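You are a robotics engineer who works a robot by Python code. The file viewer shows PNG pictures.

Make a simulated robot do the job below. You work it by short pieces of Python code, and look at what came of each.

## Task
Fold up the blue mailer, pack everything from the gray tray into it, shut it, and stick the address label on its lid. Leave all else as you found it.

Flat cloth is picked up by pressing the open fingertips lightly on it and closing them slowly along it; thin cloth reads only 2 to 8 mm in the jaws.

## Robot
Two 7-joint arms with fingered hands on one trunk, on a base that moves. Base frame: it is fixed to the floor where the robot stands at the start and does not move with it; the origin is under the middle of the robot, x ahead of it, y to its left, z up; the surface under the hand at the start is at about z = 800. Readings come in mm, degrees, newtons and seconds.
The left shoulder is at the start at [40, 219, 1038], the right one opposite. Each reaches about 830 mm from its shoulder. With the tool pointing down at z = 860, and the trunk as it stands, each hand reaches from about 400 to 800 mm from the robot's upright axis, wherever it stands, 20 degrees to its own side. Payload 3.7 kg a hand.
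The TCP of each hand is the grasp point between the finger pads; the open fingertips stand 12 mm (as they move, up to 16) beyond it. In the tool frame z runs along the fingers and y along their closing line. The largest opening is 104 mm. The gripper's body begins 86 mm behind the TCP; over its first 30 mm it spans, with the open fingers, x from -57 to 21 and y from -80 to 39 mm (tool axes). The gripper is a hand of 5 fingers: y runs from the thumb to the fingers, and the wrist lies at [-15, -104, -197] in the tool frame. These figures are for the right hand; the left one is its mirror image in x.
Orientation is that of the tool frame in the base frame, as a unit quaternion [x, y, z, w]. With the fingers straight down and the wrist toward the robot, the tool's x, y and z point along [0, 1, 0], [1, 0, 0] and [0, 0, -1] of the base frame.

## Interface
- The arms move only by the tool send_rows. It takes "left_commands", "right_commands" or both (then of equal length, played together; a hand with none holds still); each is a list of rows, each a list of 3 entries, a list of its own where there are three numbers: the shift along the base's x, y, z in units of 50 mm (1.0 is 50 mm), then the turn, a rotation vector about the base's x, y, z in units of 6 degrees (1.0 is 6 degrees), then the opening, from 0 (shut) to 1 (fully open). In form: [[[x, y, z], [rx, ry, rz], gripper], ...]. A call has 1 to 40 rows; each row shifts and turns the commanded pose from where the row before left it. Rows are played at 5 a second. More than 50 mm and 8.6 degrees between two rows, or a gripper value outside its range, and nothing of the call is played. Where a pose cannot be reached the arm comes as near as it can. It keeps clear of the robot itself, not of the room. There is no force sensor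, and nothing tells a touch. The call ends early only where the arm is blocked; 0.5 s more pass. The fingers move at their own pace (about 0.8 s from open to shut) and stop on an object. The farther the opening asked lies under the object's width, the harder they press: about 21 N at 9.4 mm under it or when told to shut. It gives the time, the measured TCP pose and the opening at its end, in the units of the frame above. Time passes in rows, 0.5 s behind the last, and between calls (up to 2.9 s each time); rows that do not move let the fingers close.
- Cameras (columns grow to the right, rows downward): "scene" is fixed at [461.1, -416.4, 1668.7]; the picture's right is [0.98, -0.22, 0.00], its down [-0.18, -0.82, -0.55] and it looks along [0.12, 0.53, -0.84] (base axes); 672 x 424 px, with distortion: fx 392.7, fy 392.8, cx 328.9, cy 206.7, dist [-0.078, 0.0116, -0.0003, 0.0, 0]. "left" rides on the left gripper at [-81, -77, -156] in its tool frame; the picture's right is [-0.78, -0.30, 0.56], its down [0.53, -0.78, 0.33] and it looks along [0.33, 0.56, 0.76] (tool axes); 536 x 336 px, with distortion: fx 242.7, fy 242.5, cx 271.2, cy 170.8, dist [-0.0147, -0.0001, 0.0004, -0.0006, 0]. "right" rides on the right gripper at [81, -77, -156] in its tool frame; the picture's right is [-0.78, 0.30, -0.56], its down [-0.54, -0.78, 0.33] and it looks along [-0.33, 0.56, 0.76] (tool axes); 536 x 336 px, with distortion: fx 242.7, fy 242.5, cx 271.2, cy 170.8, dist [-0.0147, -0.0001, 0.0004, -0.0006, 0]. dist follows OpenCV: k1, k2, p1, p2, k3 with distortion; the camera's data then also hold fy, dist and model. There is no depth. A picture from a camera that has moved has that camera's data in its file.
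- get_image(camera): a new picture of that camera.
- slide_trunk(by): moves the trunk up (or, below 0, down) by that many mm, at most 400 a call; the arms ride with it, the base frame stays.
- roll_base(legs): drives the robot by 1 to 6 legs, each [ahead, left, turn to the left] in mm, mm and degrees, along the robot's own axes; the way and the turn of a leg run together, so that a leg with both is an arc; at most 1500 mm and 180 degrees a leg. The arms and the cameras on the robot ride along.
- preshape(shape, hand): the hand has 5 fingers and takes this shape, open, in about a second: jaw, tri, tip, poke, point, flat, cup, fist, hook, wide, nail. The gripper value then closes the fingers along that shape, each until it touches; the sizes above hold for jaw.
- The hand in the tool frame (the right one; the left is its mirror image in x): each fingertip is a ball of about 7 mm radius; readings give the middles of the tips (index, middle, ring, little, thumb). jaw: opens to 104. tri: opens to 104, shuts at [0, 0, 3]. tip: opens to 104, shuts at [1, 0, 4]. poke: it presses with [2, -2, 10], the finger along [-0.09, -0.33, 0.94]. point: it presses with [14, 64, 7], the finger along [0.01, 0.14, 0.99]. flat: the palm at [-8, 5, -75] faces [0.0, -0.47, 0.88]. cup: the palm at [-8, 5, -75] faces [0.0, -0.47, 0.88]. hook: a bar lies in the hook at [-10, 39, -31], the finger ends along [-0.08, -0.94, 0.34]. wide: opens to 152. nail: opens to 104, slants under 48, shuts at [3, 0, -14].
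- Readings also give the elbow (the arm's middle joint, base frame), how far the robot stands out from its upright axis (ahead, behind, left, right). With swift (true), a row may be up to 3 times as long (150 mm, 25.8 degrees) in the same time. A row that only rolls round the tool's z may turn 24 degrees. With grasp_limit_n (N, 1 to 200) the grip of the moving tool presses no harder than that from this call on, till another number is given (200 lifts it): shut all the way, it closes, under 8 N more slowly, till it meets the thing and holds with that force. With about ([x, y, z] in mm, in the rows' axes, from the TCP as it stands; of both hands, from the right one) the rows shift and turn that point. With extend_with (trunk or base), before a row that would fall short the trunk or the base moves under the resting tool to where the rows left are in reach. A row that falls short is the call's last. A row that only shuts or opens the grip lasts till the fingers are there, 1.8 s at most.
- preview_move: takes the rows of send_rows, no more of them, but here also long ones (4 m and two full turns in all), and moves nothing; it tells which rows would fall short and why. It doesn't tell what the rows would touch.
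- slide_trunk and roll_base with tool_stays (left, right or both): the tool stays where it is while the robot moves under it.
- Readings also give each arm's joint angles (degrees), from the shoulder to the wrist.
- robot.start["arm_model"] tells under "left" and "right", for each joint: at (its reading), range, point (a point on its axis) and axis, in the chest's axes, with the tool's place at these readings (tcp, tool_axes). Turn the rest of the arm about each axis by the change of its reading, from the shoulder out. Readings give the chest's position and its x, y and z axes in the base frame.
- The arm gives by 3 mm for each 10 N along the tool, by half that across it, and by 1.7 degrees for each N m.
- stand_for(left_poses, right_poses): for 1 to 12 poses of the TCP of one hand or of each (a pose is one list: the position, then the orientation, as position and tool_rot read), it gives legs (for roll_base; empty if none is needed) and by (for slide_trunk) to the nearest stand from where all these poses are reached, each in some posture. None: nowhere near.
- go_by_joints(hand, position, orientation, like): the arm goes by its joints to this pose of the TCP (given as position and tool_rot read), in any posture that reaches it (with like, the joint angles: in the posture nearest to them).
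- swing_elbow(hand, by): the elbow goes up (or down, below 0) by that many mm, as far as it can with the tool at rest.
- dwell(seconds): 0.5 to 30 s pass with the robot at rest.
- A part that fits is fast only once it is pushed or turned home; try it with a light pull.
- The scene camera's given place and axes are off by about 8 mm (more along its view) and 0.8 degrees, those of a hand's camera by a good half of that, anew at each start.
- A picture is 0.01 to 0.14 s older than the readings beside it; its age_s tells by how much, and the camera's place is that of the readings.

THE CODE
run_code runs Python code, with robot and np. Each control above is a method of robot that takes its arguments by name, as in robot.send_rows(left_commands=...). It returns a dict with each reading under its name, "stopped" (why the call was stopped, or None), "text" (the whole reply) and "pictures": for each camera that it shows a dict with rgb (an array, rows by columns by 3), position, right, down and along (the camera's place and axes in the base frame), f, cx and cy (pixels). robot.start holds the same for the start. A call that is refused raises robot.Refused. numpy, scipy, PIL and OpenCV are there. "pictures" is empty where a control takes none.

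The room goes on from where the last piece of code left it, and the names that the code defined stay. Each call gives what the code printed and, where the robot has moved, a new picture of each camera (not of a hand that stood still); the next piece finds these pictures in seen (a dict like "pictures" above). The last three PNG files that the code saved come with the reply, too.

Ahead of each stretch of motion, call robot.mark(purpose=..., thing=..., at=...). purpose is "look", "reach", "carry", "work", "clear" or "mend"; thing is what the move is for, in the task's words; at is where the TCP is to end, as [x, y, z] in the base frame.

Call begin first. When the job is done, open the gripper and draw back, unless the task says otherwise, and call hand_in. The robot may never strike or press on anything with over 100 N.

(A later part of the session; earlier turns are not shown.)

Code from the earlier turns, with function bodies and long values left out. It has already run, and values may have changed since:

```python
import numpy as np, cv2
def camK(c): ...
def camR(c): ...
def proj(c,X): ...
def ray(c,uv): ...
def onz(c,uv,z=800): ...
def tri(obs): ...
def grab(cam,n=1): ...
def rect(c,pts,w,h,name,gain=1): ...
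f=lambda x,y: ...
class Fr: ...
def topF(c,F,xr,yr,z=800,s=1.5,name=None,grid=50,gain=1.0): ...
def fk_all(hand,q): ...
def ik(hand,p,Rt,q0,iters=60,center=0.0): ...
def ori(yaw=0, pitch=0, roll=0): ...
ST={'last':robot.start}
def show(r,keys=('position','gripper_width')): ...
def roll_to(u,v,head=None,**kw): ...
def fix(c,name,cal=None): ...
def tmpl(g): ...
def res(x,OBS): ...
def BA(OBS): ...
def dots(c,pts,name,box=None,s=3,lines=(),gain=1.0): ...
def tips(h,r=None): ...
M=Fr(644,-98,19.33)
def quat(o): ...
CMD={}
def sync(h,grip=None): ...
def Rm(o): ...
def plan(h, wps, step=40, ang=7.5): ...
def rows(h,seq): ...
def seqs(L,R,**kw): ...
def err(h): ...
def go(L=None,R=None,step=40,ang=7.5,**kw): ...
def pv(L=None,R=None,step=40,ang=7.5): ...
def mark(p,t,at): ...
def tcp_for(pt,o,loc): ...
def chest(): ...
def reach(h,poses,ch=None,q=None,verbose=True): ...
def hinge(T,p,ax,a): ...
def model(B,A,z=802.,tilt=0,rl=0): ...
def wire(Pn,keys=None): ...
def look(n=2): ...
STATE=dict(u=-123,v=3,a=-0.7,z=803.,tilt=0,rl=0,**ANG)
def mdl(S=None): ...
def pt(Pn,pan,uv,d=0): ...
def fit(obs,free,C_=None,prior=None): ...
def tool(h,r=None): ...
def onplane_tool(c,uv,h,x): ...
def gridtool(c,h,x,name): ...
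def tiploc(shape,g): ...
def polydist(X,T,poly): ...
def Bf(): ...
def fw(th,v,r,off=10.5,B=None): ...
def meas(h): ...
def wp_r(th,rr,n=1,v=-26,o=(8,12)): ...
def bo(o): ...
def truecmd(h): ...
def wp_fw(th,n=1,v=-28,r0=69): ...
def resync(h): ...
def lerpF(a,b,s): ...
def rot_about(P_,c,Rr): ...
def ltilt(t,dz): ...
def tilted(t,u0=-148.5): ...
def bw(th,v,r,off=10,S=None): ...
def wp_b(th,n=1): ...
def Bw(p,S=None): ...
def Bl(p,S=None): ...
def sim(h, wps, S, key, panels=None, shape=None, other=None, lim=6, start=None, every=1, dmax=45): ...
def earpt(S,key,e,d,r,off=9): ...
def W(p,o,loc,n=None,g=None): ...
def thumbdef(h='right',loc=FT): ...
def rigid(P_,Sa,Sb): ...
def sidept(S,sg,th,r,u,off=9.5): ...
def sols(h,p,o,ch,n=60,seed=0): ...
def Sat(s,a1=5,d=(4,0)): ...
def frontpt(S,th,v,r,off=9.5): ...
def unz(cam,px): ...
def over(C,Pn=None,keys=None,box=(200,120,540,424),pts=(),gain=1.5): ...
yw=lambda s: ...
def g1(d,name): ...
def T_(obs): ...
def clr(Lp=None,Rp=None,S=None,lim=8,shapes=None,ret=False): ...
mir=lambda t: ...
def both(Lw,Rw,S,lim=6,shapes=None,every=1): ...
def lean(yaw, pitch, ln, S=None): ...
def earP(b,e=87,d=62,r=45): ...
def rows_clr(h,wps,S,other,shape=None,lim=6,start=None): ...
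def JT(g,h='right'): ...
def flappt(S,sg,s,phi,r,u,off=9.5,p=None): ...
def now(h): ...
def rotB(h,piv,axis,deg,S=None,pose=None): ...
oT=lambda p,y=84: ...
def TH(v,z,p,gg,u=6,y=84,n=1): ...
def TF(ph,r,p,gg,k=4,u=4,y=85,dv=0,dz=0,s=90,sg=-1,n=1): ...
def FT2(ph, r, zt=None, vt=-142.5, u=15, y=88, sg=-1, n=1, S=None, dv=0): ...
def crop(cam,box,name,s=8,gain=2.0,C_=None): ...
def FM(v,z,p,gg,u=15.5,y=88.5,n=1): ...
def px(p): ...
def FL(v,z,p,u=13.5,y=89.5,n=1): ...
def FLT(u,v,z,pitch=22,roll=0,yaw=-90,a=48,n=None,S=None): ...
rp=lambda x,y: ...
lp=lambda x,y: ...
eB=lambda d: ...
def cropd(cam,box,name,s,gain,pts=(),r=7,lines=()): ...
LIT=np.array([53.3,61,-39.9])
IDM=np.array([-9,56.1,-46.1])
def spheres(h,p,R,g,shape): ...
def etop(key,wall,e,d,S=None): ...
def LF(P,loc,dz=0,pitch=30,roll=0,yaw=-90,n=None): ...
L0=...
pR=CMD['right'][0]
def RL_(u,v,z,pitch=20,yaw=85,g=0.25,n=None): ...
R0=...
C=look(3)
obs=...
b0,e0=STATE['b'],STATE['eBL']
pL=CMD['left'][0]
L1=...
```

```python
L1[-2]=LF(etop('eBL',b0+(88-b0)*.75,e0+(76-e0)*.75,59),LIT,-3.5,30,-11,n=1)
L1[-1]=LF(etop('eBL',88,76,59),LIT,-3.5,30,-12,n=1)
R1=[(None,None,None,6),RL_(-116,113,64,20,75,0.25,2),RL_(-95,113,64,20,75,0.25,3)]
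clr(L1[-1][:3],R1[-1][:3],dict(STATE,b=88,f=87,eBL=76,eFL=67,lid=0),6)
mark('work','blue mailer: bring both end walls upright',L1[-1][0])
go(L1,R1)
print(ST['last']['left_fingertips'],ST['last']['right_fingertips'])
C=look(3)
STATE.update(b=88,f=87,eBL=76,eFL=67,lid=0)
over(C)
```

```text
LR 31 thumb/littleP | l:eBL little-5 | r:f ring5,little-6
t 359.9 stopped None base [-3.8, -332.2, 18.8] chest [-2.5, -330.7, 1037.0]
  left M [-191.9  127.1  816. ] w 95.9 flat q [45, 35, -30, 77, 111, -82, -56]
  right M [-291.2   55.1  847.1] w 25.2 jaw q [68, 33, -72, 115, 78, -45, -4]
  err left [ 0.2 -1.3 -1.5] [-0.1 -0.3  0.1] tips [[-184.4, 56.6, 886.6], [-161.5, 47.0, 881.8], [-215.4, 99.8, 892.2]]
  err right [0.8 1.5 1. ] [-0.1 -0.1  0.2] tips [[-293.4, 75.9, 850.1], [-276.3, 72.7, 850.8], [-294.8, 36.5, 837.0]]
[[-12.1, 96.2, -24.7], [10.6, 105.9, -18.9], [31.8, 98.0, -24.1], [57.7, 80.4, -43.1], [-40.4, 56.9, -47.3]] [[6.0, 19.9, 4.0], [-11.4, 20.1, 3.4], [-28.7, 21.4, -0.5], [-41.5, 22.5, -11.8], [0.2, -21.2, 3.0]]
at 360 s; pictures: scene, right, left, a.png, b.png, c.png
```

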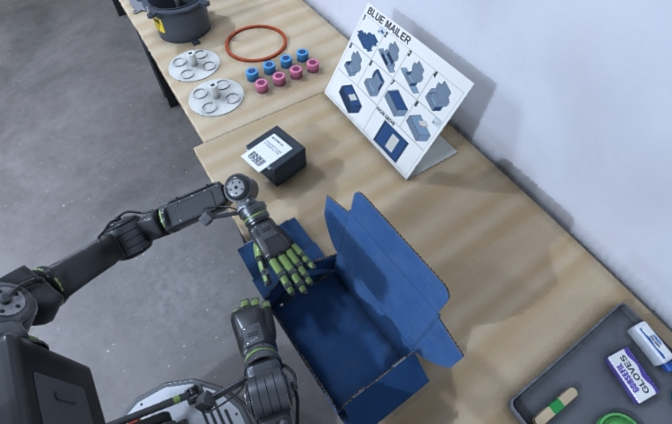

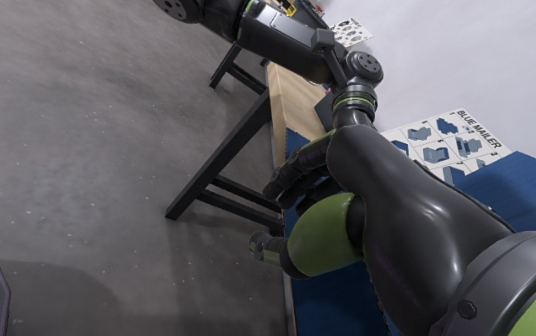

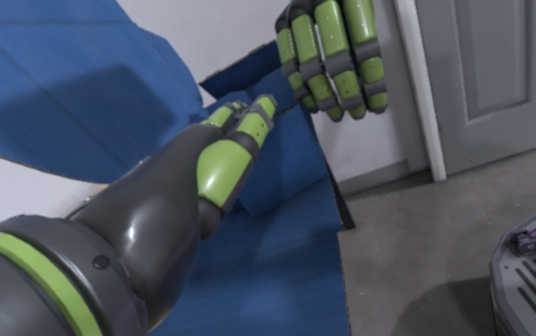

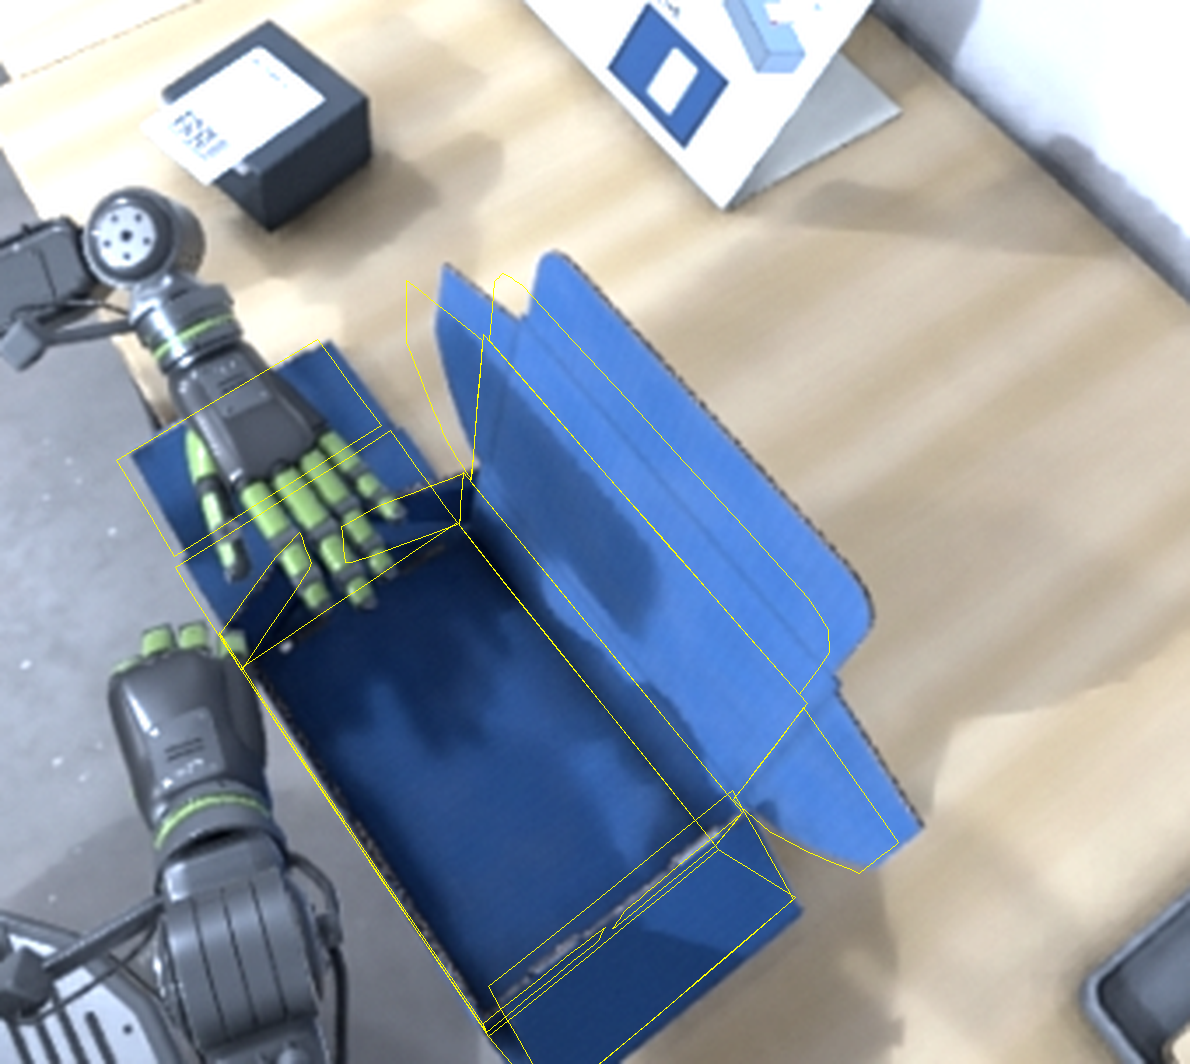

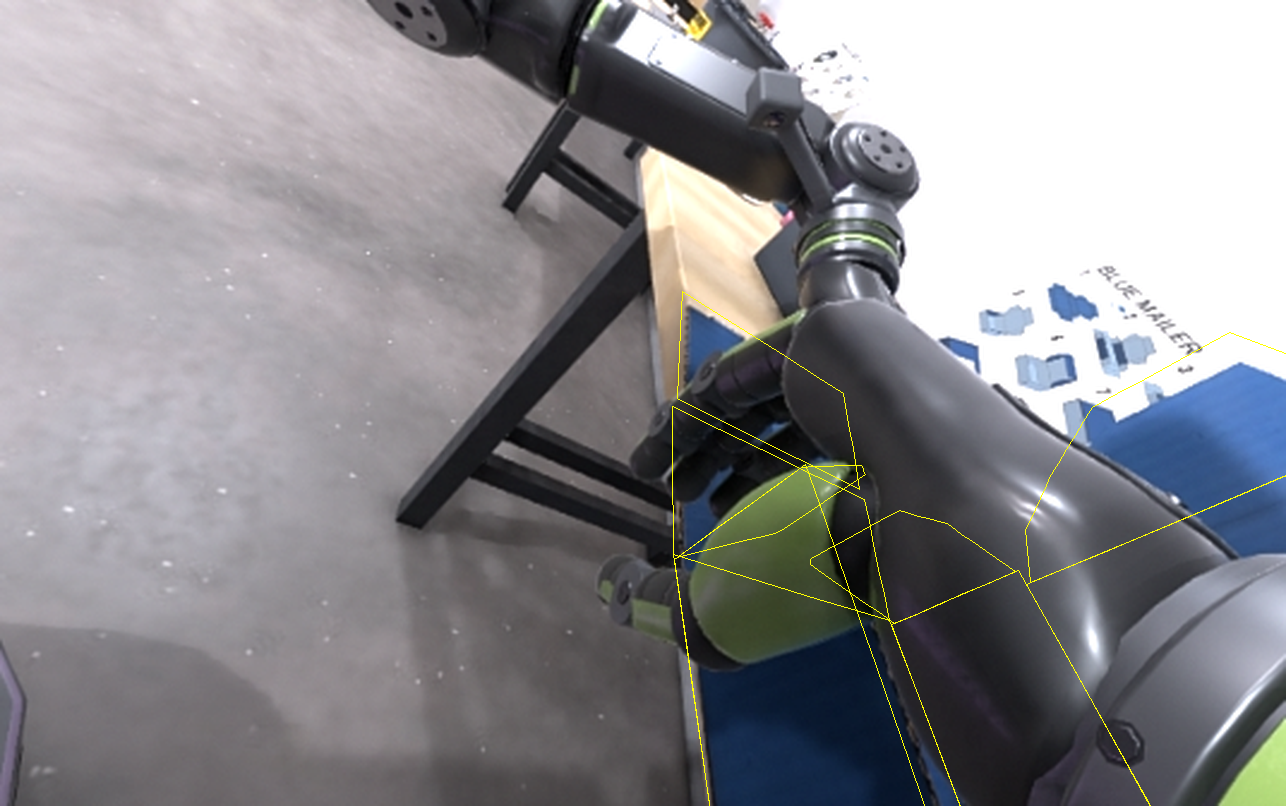

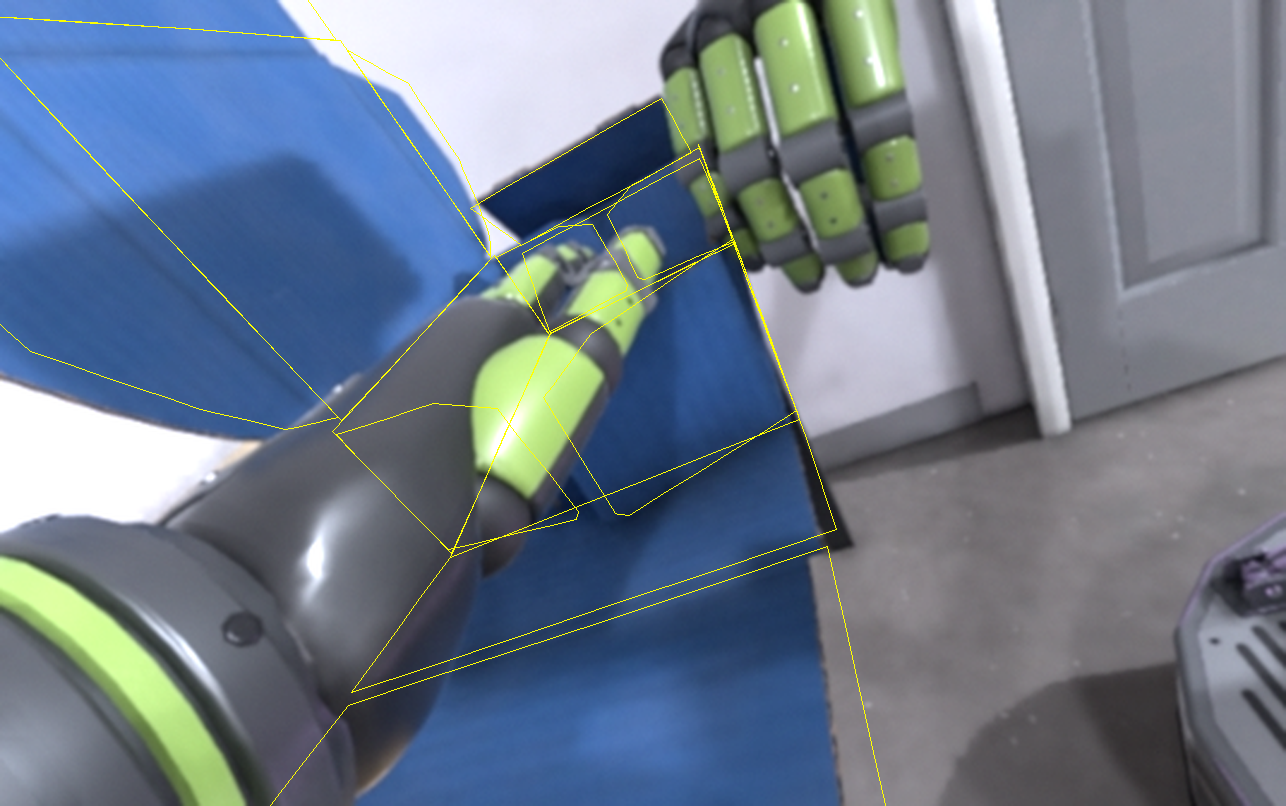

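```python
obs=[('left','sL',(-85.5,210),(820,553)),('left','iR',(80,-292.7),(477,203)),('left','base',(-85.5,131.5),(795,424)),('left','iL',((-82,216.5),(-80,292.7)),(836,800)),('left','dR',(300,-189.6),(398,92)),('left','eFL',(-92,210),(604,526)),('left','f',((-85.5,129),(-163,129)),(745,285)),('left','dL',((236,189.6),(200,166)),(100,408)),
('scene','dL',(300,189.6),(445,263)),('scene','dL',(236,189.6),(435,322)),('scene','dR',(300,-189.6),(923,827)),('scene','dR',(236,-189.6),(878,866)),('scene','f',((-163,129),(-163,-129)),(290,716)),('scene','f',((-163,129),(-163,-129)),(460,978)),('scene','iL',(-80,292.7),(130,452)),('scene','iL',(80,292.7),(328,341)),('scene','iR',(-80,-292.7),(500,999)),('scene','iR',(80,-292.7),(735,812)),('scene','sR',(85.5,-210),(802,910)),('scene','b',(163,129),(475,471)),('scene','eBL',((161,129),(157,186)),(420,488)),('scene','lid',(330,121),(526,315)),('scene','lid',(330,-121),(836,677)),('right','dL',(300,189.6),(1240,365))]
STATE.update(z=800)
fit(obs,['u','v','a','z','rl','f','b','sR','iR','sL','iL','eFL','eBL','dR','lid'])
over(C)
crop('scene',(240,230,360,330),'b.png',10,1.5)
for h in ('left','right'): print([Bl(t,STATE).round(1).tolist() for t in M.l(tips(h))])
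for k,w in (('eFL','f'),('eBL','b')): print(k,[Bl(etop(k,STATE[w],STATE[k],d),STATE).round(1).tolist() for d in (0,57,81)])
```

```text
{'u': -142.9, 'v': -45.4, 'a': 2.9, 'z': 800.9, 'rl': -0.3, 'f': 87.8, 'b': 82.6, 'sR': 47.3, 'iR': 90.2, 'sL': 7.9, 'iL': 7.6, 'eFL': 64.9, 'eBL': 77.6, 'dR': 1.2, 'lid': 0.1} res [0.1 0.6 2.5 0.1 1.2 1.5 5.  0.5 0.2 2.3 0.1 1.3 1.5 1.7 1.  0.9 1.5 2.8
 1.  2.2 0.  0.4 2.2 1.9]
[[-36.4, 103.9, 84.1], [-13.9, 93.2, 79.3], [6.7, 103.1, 75.6], [33.0, 128.5, 77.7], [-65.2, 148.6, 89.7]]
[[-144.2, 128.7, 47.6], [-127.3, 124.6, 48.3], [-110.5, 120.5, 52.4], [-98.8, 114.7, 63.5], [-147.6, 89.4, 34.5]]
eFL [[-88.5, 129.4, 75.1], [-36.7, 153.6, 71.0], [-14.5, 163.7, 60.8]]
eBL [[95.4, 129.4, 74.6], [39.5, 141.6, 75.7], [14.8, 146.7, 67.8]]
at 360 s; pictures: a.png, c.png, b.png
```

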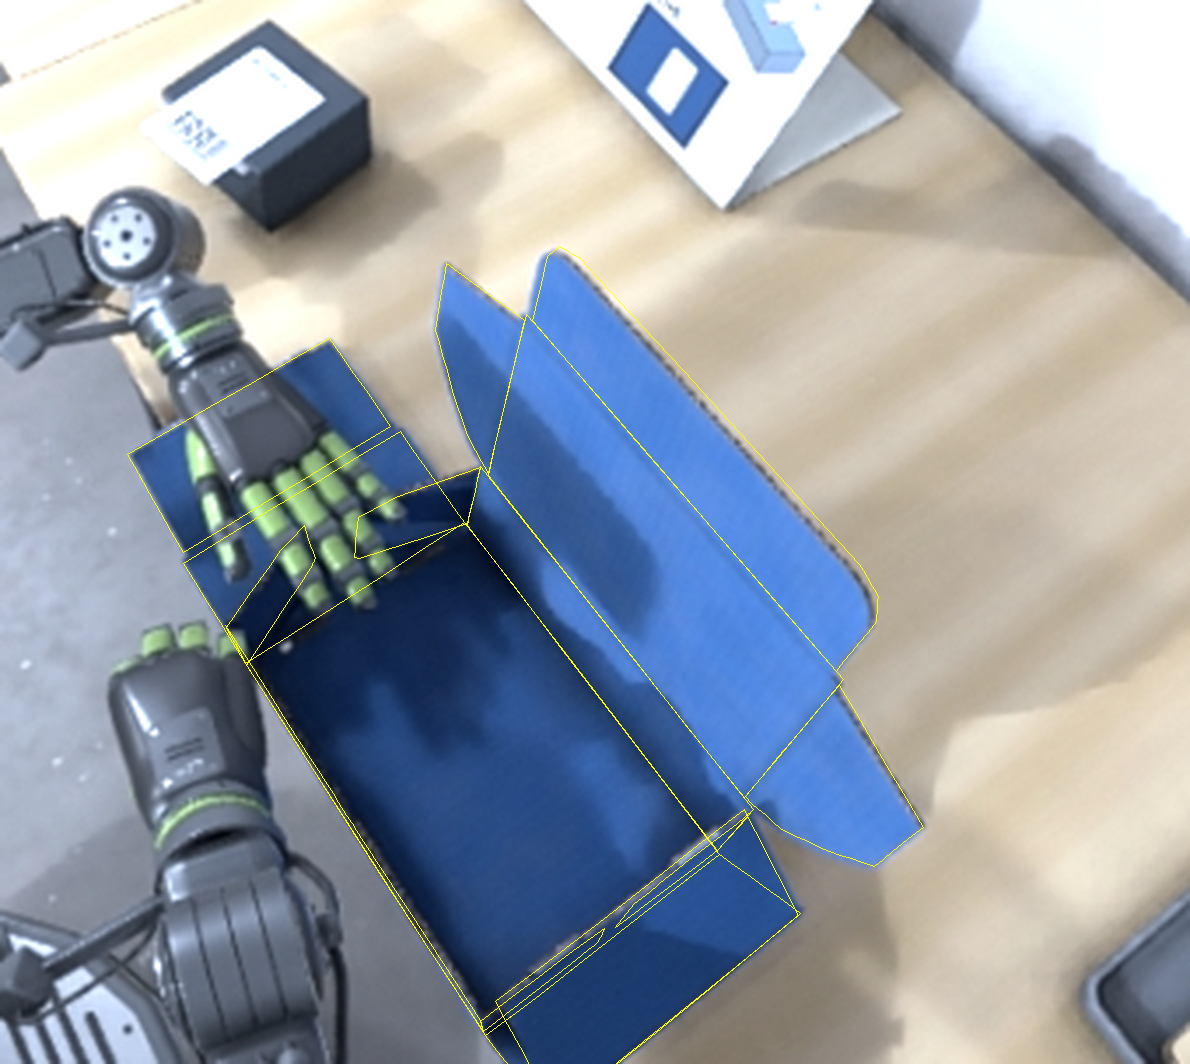

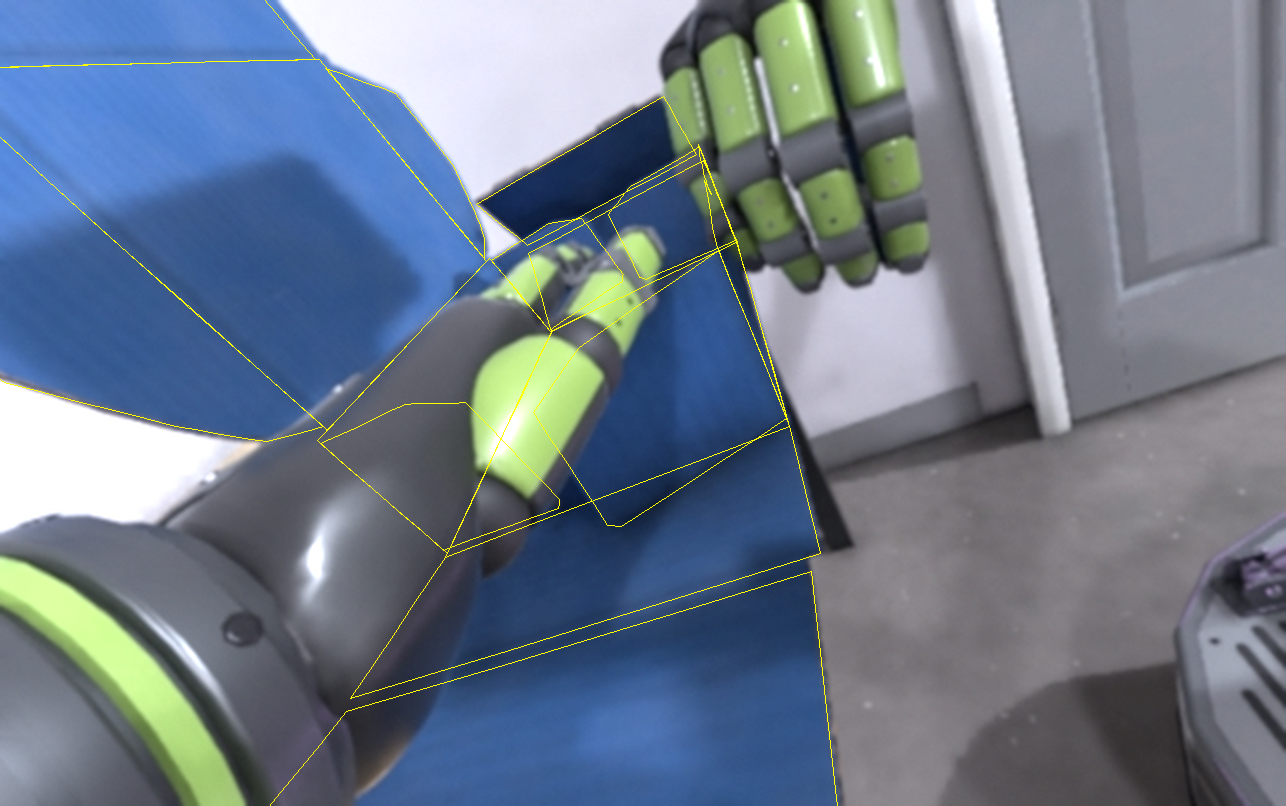

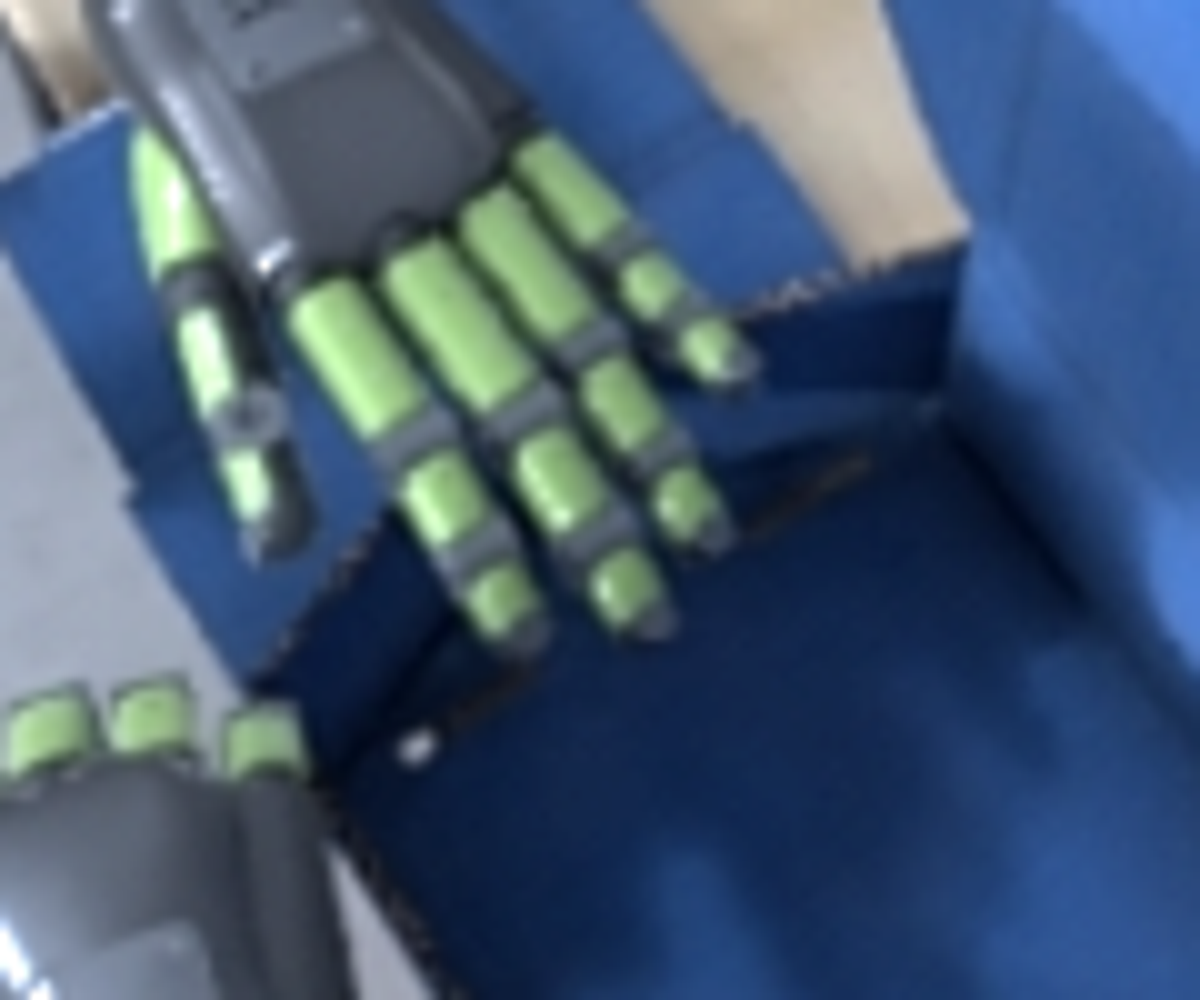

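```python
STATE.update(z=801,rl=0)
pL,RL,_=CMD['left']
cl=Bl(pL+RL@LIT,STATE); print('little ref',cl,'index ref',Bl(pL+RL@IDM,STATE))
q1=(pL+eB([-7,0,-3.5]),RL,1.0)
for ang in (10,12,14,16):
    q2=rotB('left',cl+[-7,0,3],[0,1,0],-ang,pose=q1)
    print(ang,Bl(q2[0]+q2[1]@IDM,STATE).round(1),Bl(q2[0]+q2[1]@LIT,STATE).round(1),end=' '); clr(q2,None,dict(STATE,b=88),6)
```

```text
little ref [ 25.88620587 144.6634075   67.53824299] index ref [-34.59592358 150.64208476  83.34670387]
10 [-42.3 150.6  69.2] [ 20.  144.7  64.1] LR 28 thumb/ring | l:eFL index-2,thumb1 | l:eBL little-3
12 [-42.2 150.6  67.1] [ 20.2 144.7  64.2] LR 29 thumb/ring | l:eFL index-4,thumb1 | l:eBL little-3
14 [-42.1 150.6  64.9] [ 20.5 144.7  64.2] LR 30 thumb/little | l:eFL index-7,middle5,thumb1 | l:eBL little-3
16 [-41.8 150.6  62.8] [ 20.7 144.7  64.3] LR 30 thumb/little | l:eFL index-8,middle4,thumb1 | l:eBL little-3
at 360 s; pictures: none, as the robot has not moved
```

```python
q2=rotB('left',cl+[-7,0,3],[0,1,0],-12.5,pose=q1)
mark('work','blue mailer: hold both end walls upright',q2[0])
go([q1+(2,),q2+(3,)],None)
print(ST['last']['left_fingertips'],ST['last']['right_fingertips'])
C=look(3)
STATE.update(b=88)
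over(C)
crop('scene',(240,230,360,330),'b.png',10,1.5)
for h in ('left','right'): print([Bl(t,STATE).round(1).tolist() for t in M.l(tips(h))])
```

```text
t 361.8 stopped None base [-3.9, -332.2, 18.8] chest [-2.7, -330.9, 1037.0]
  left M [-183.3  129.1  802.6] w 0.0 flat q [41, 36, -27, 81, 108, -78, -67]
  right M [-290.8   54.2  846.2] w 25.2 jaw q [68, 34, -72, 115, 78, -45, -4]
  err left [1.5 0.3 1.6] [-0.3 -0.2 -0.2] tips [[-190.9, 57.0, 876.2], [-168.0, 48.4, 872.9], [-222.8, 101.3, 871.8]]
[[-11.6, 98.9, -27.2], [10.6, 105.9, -18.9], [31.8, 98.0, -24.1], [54.2, 75.6, -36.5], [-40.4, 56.9, -47.3]] [[6.0, 19.9, 4.0], [-11.4, 20.1, 3.4], [-28.7, 21.4, -0.5], [-43.1, 22.7, -13.0], [0.2, -21.2, 3.0]]
[[-42.8, 104.7, 73.7], [-20.4, 94.9, 70.4], [0.6, 104.7, 71.1], [22.6, 130.7, 70.6], [-72.4, 150.5, 69.3]]
[[-143.8, 127.8, 46.8], [-126.9, 123.6, 47.4], [-110.1, 119.4, 51.6], [-96.9, 113.0, 63.8], [-147.3, 88.6, 33.6]]
at 362 s; pictures: scene, left, a.png, c.png, b.png
```

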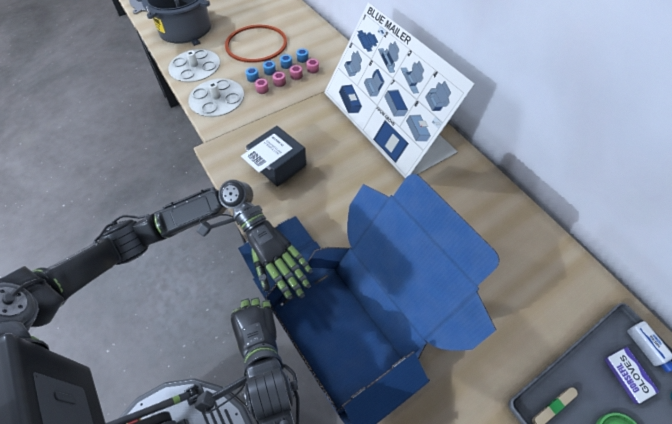

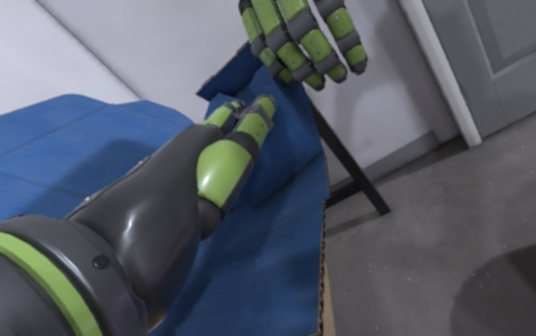

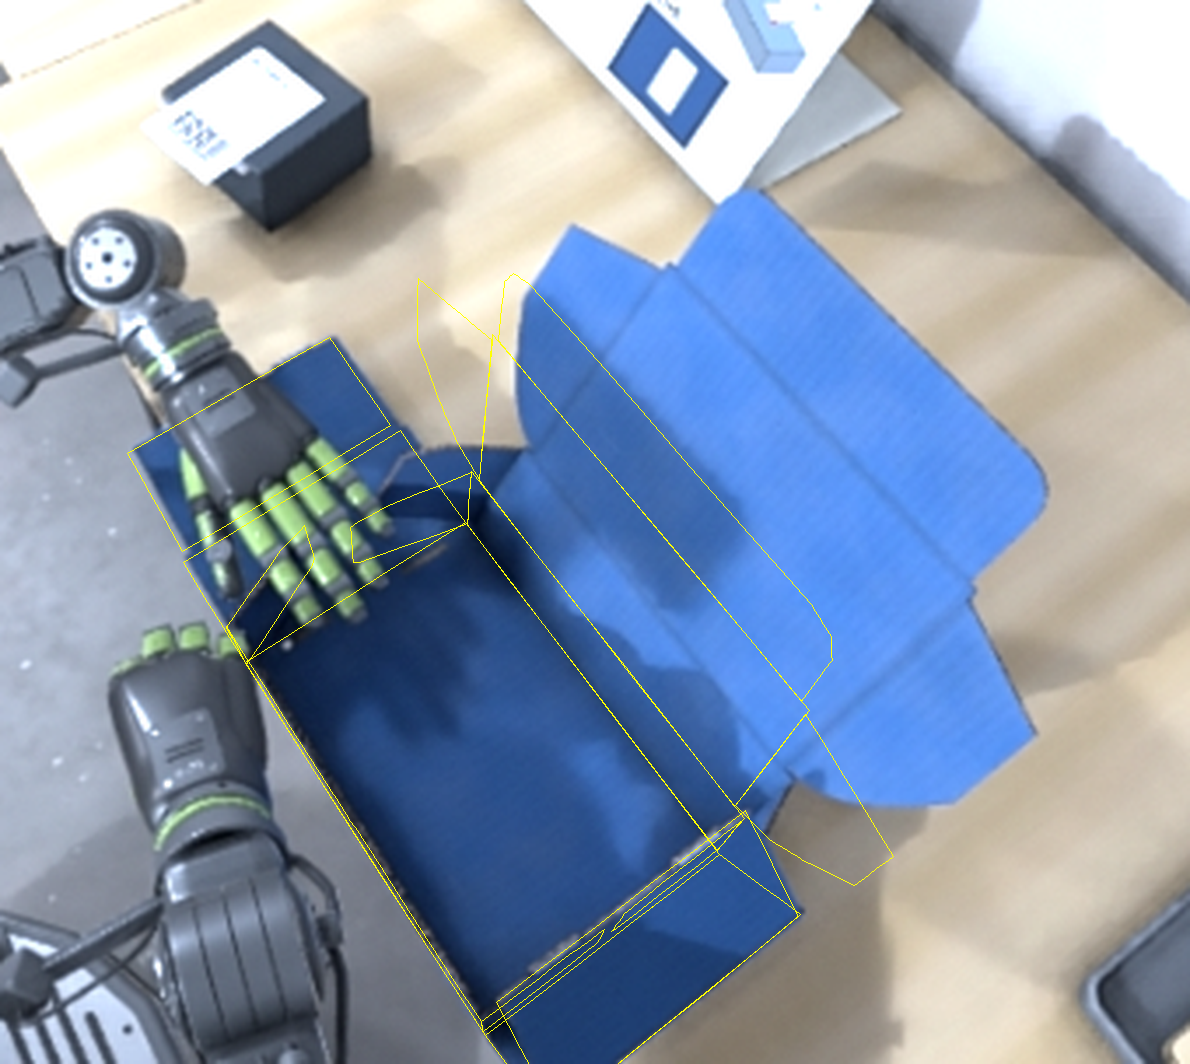

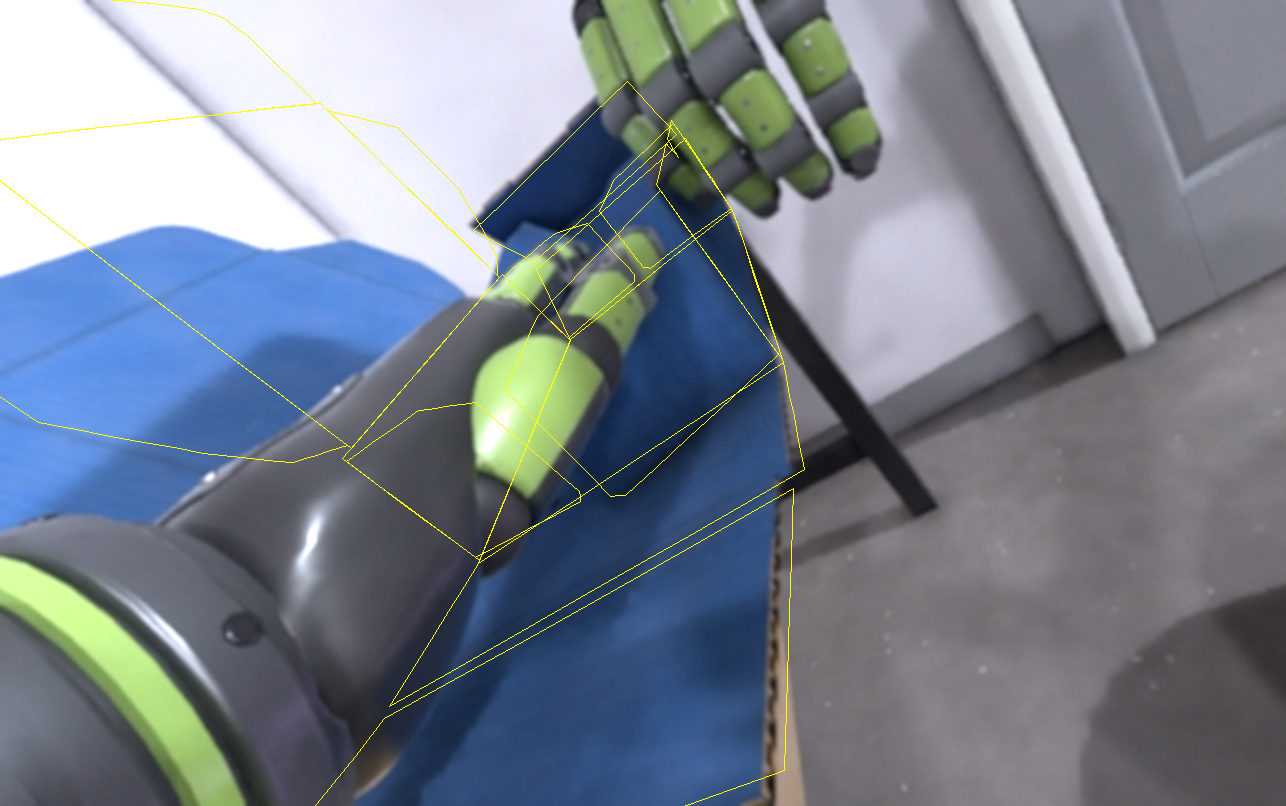

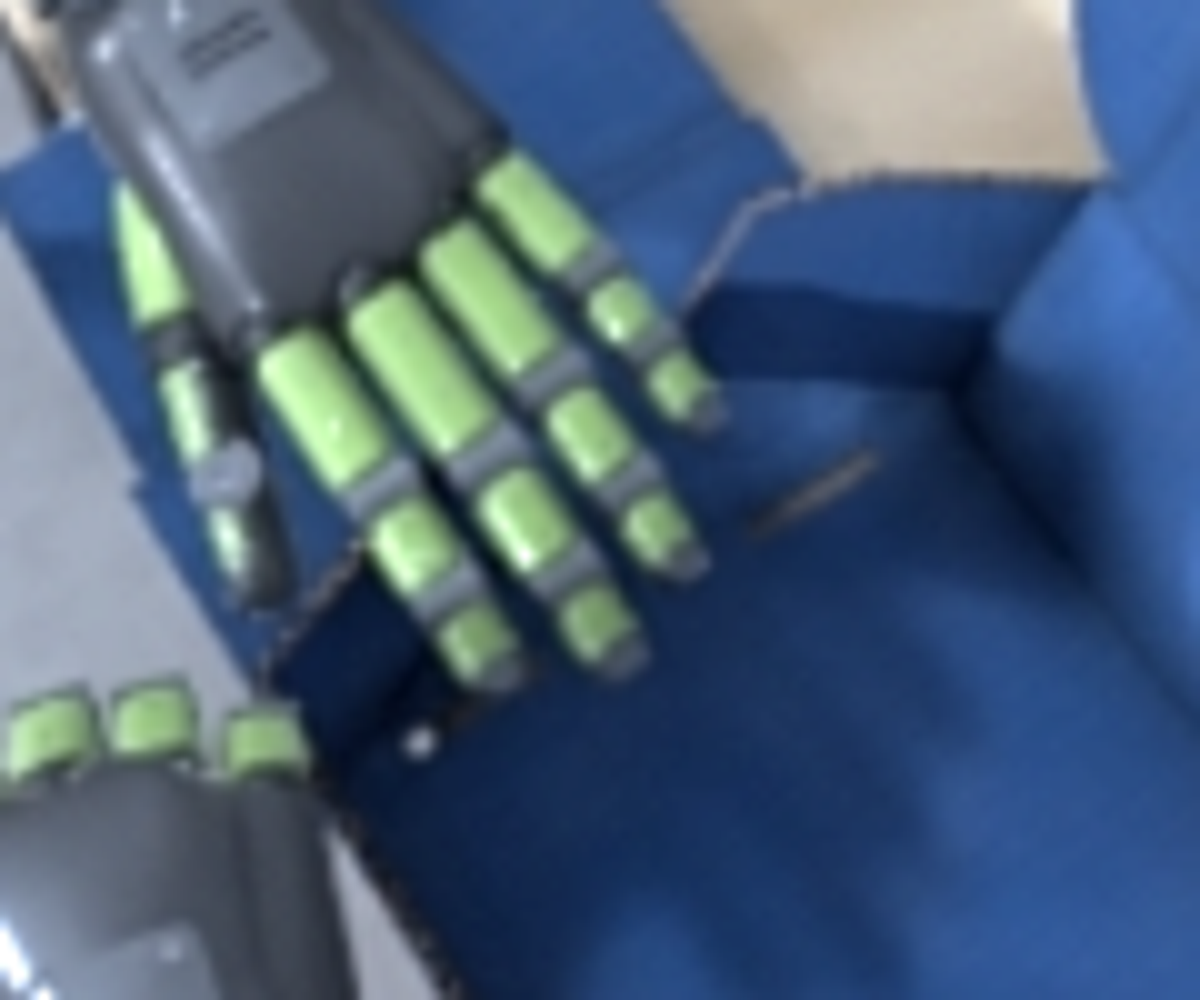

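```python
STATE.update(b=62,eBL=62,lid=-4)
obs=[('left','sL',(-85.5,210),(793,472)),('left','iR',(80,-292.7),(471,224)),('left','base',(-85.5,131.5),(780,360)),('left','iL',((-82,216.5),(-80,292.7)),(768,700)),('left','dR',(300,-189.6),(350,240)),
('scene','dL',(300,189.6),(574,224)),('scene','dL',(236,189.6),(525,295)),('scene','dR',(300,-189.6),(1037,735)),('scene','dR',(236,-189.6),(955,804)),('scene','f',((-163,129),(-163,-129)),(292,716)),('scene','f',((-163,129),(-163,-129)),(460,978)),('scene','iL',(-80,292.7),(131,452)),('scene','iL',(80,292.7),(331,337)),('scene','iR',(-80,-292.7),(500,999)),('scene','iR',(80,-292.7),(737,815)),('scene','sR',(85.5,-210),(804,910)),('scene','b',(163,129),(524,449)),('scene','eBL',(157,186),(440,449)),('scene','eBL',(146,210),(404,455)),('scene','lid',(330,121),(670,262)),('scene','lid',(330,-121),(975,591))]
STATE.update(z=800.5)
fit(obs,['u','v','a','f','b','sR','iR','sL','iL','eBL','dR','lid'])
STATE.update(z=801)
b0,e0=STATE['b'],STATE['eBL']
LIM=np.array([50.1,43,-55.3])
pL,RL,_=CMD['left']
L1=[(pL+eB([2,0,14]),None,1.0,1),LF(etop('eBL',b0,e0,43),LIM,17,28,-11,n=3),LF(etop('eBL',b0,e0,43),LIM,-4.5,28,-11,n=2)]
for s in (0.25,0.5,0.75,1): L1.append(LF(etop('eBL',b0+(89-b0)*s,e0+(72-e0)*s,43),LIM,-5-1.5*s,28,-11,n=1))
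rows_clr('left',L1[:3],STATE,None)
for s,w in zip((0.25,0.5,0.75,1),L1[3:]): clr(w[:3],None,dict(STATE,b=b0+(89-b0)*s,eBL=e0+(72-e0)*s,lid=0),6)
pv(L1,None)
```

```text
{'u': -141.2, 'v': -45.9, 'a': 2.7, 'f': 89.1, 'b': 57.9, 'sR': 48.8, 'iR': 86.3, 'sL': 8.7, 'iL': 6.5, 'eBL': 69.9, 'dR': 1.8, 'lid': -1.1} res [0.6 1.7 2.5 0.1 1.9 0.7 1.9 0.5 0.8 0.  0.  0.3 0.7 0.7 3.9 0.9 0.3 1.2
 0.4 0.8 0.7]
0 LR 28 thumb/ringP | l:eFL thumb6
1 l:eBL little4
2 l:eBL little5
3 
4 l:eBL little6
5 l:eBL middle3,ring-2,little-4,palm1
LR 73 thumb/littleP | l:eBL middle6,ring-0,little-4,palm3
LR 62 thumb/littleP | l:eBL ring1,little-5
LR 52 thumb/little | l:eFL thumb4 | l:eBL ring2,little-5
LR 42 thumb/little | l:eFL thumb-3 | l:eBL ring4,little-6
10 every row is in reach
left fingertips at the last pose, as now bent (base frame): [[483.0, -119.0, 881.0], [507.0, -121.0, 873.0], [523.0, -104.0, 870.0], [534.0, -72.0, 865.0], [440.0, -87.0, 884.0]]
at 362 s; pictures: scene
```

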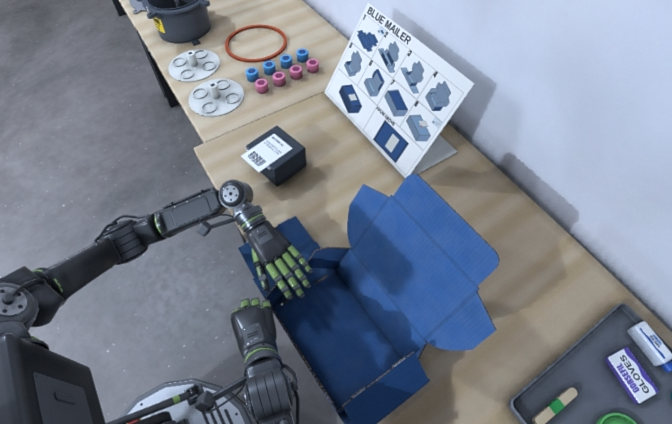

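```python
L1=[(pL+eB([1,0,24]),None,1.0,1),LF(etop('eBL',b0,e0,43),LIM,21,28,-14,n=3),LF(etop('eBL',b0,e0,43),LIM,-4,28,-14,n=2)]
for s in (0.25,0.5,0.75,1): L1.append(LF(etop('eBL',b0+(89-b0)*s,e0+(72-e0)*s,43),LIM,-5-1.5*s,28,-14-2.5*s,n=1))
rows_clr('left',L1[:3],STATE,None)
clr(L1[-1][:3],None,dict(STATE,b=89,eBL=72,lid=0),6)
mark('mend','blue mailer: bring the back wall upright again',L1[-1][0])
go(L1,None)
print(ST['last']['left_fingertips'],ST['last']['right_fingertips'])
C=look(3)
STATE.update(b=88,eBL=72,lid=0)
over(C)
crop('scene',(240,230,360,330),'b.png',10,1.5)
for h in ('left','right'): print([Bl(t,STATE).round(1).tolist() for t in M.l(tips(h))])
```

```text
0 LR 25 thumb/ringP
1 
2 
3 
4 
5 l:eBL middle5,ring-0,little-3,palm2
LR 43 thumb/littleP | l:eFL thumb5 | l:eBL ring5,little-6
t 364.3 stopped None base [-3.9, -332.2, 18.8] chest [-3.4, -331.7, 1037.7]
  left M [-168.3  106.2  819.9] w 96.1 flat q [53, 29, -33, 66, 109, -86, -56]
  right M [-291.1   54.2  846.4] w 25.2 jaw q [68, 34, -72, 115, 78, -45, -4]
  err left [ 1.7 -1.1  3.7] [-0.2 -1.   0.1] tips [[-158.6, 33.6, 888.4], [-136.3, 23.2, 881.4], [-187.6, 77.5, 896.8]]
[[-12.2, 96.3, -25.2], [10.6, 105.9, -18.9], [31.8, 98.0, -24.1], [54.0, 76.3, -35.9], [-40.4, 56.9, -47.3]] [[6.0, 19.9, 4.0], [-11.4, 20.1, 3.4], [-28.7, 21.4, -0.5], [-41.5, 22.6, -12.3], [0.2, -21.2, 3.0]]
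[[-13.7, 80.2, 85.9], [8.0, 68.8, 78.9], [28.7, 78.2, 74.0], [50.1, 103.0, 68.2], [-40.7, 125.4, 94.3]]
[[-146.3, 127.8, 47.0], [-129.4, 123.8, 47.6], [-112.6, 119.7, 51.8], [-100.8, 113.8, 63.3], [-149.6, 88.6, 33.8]]
at 364 s; pictures: scene, left, a.png, c.png, b.png
```

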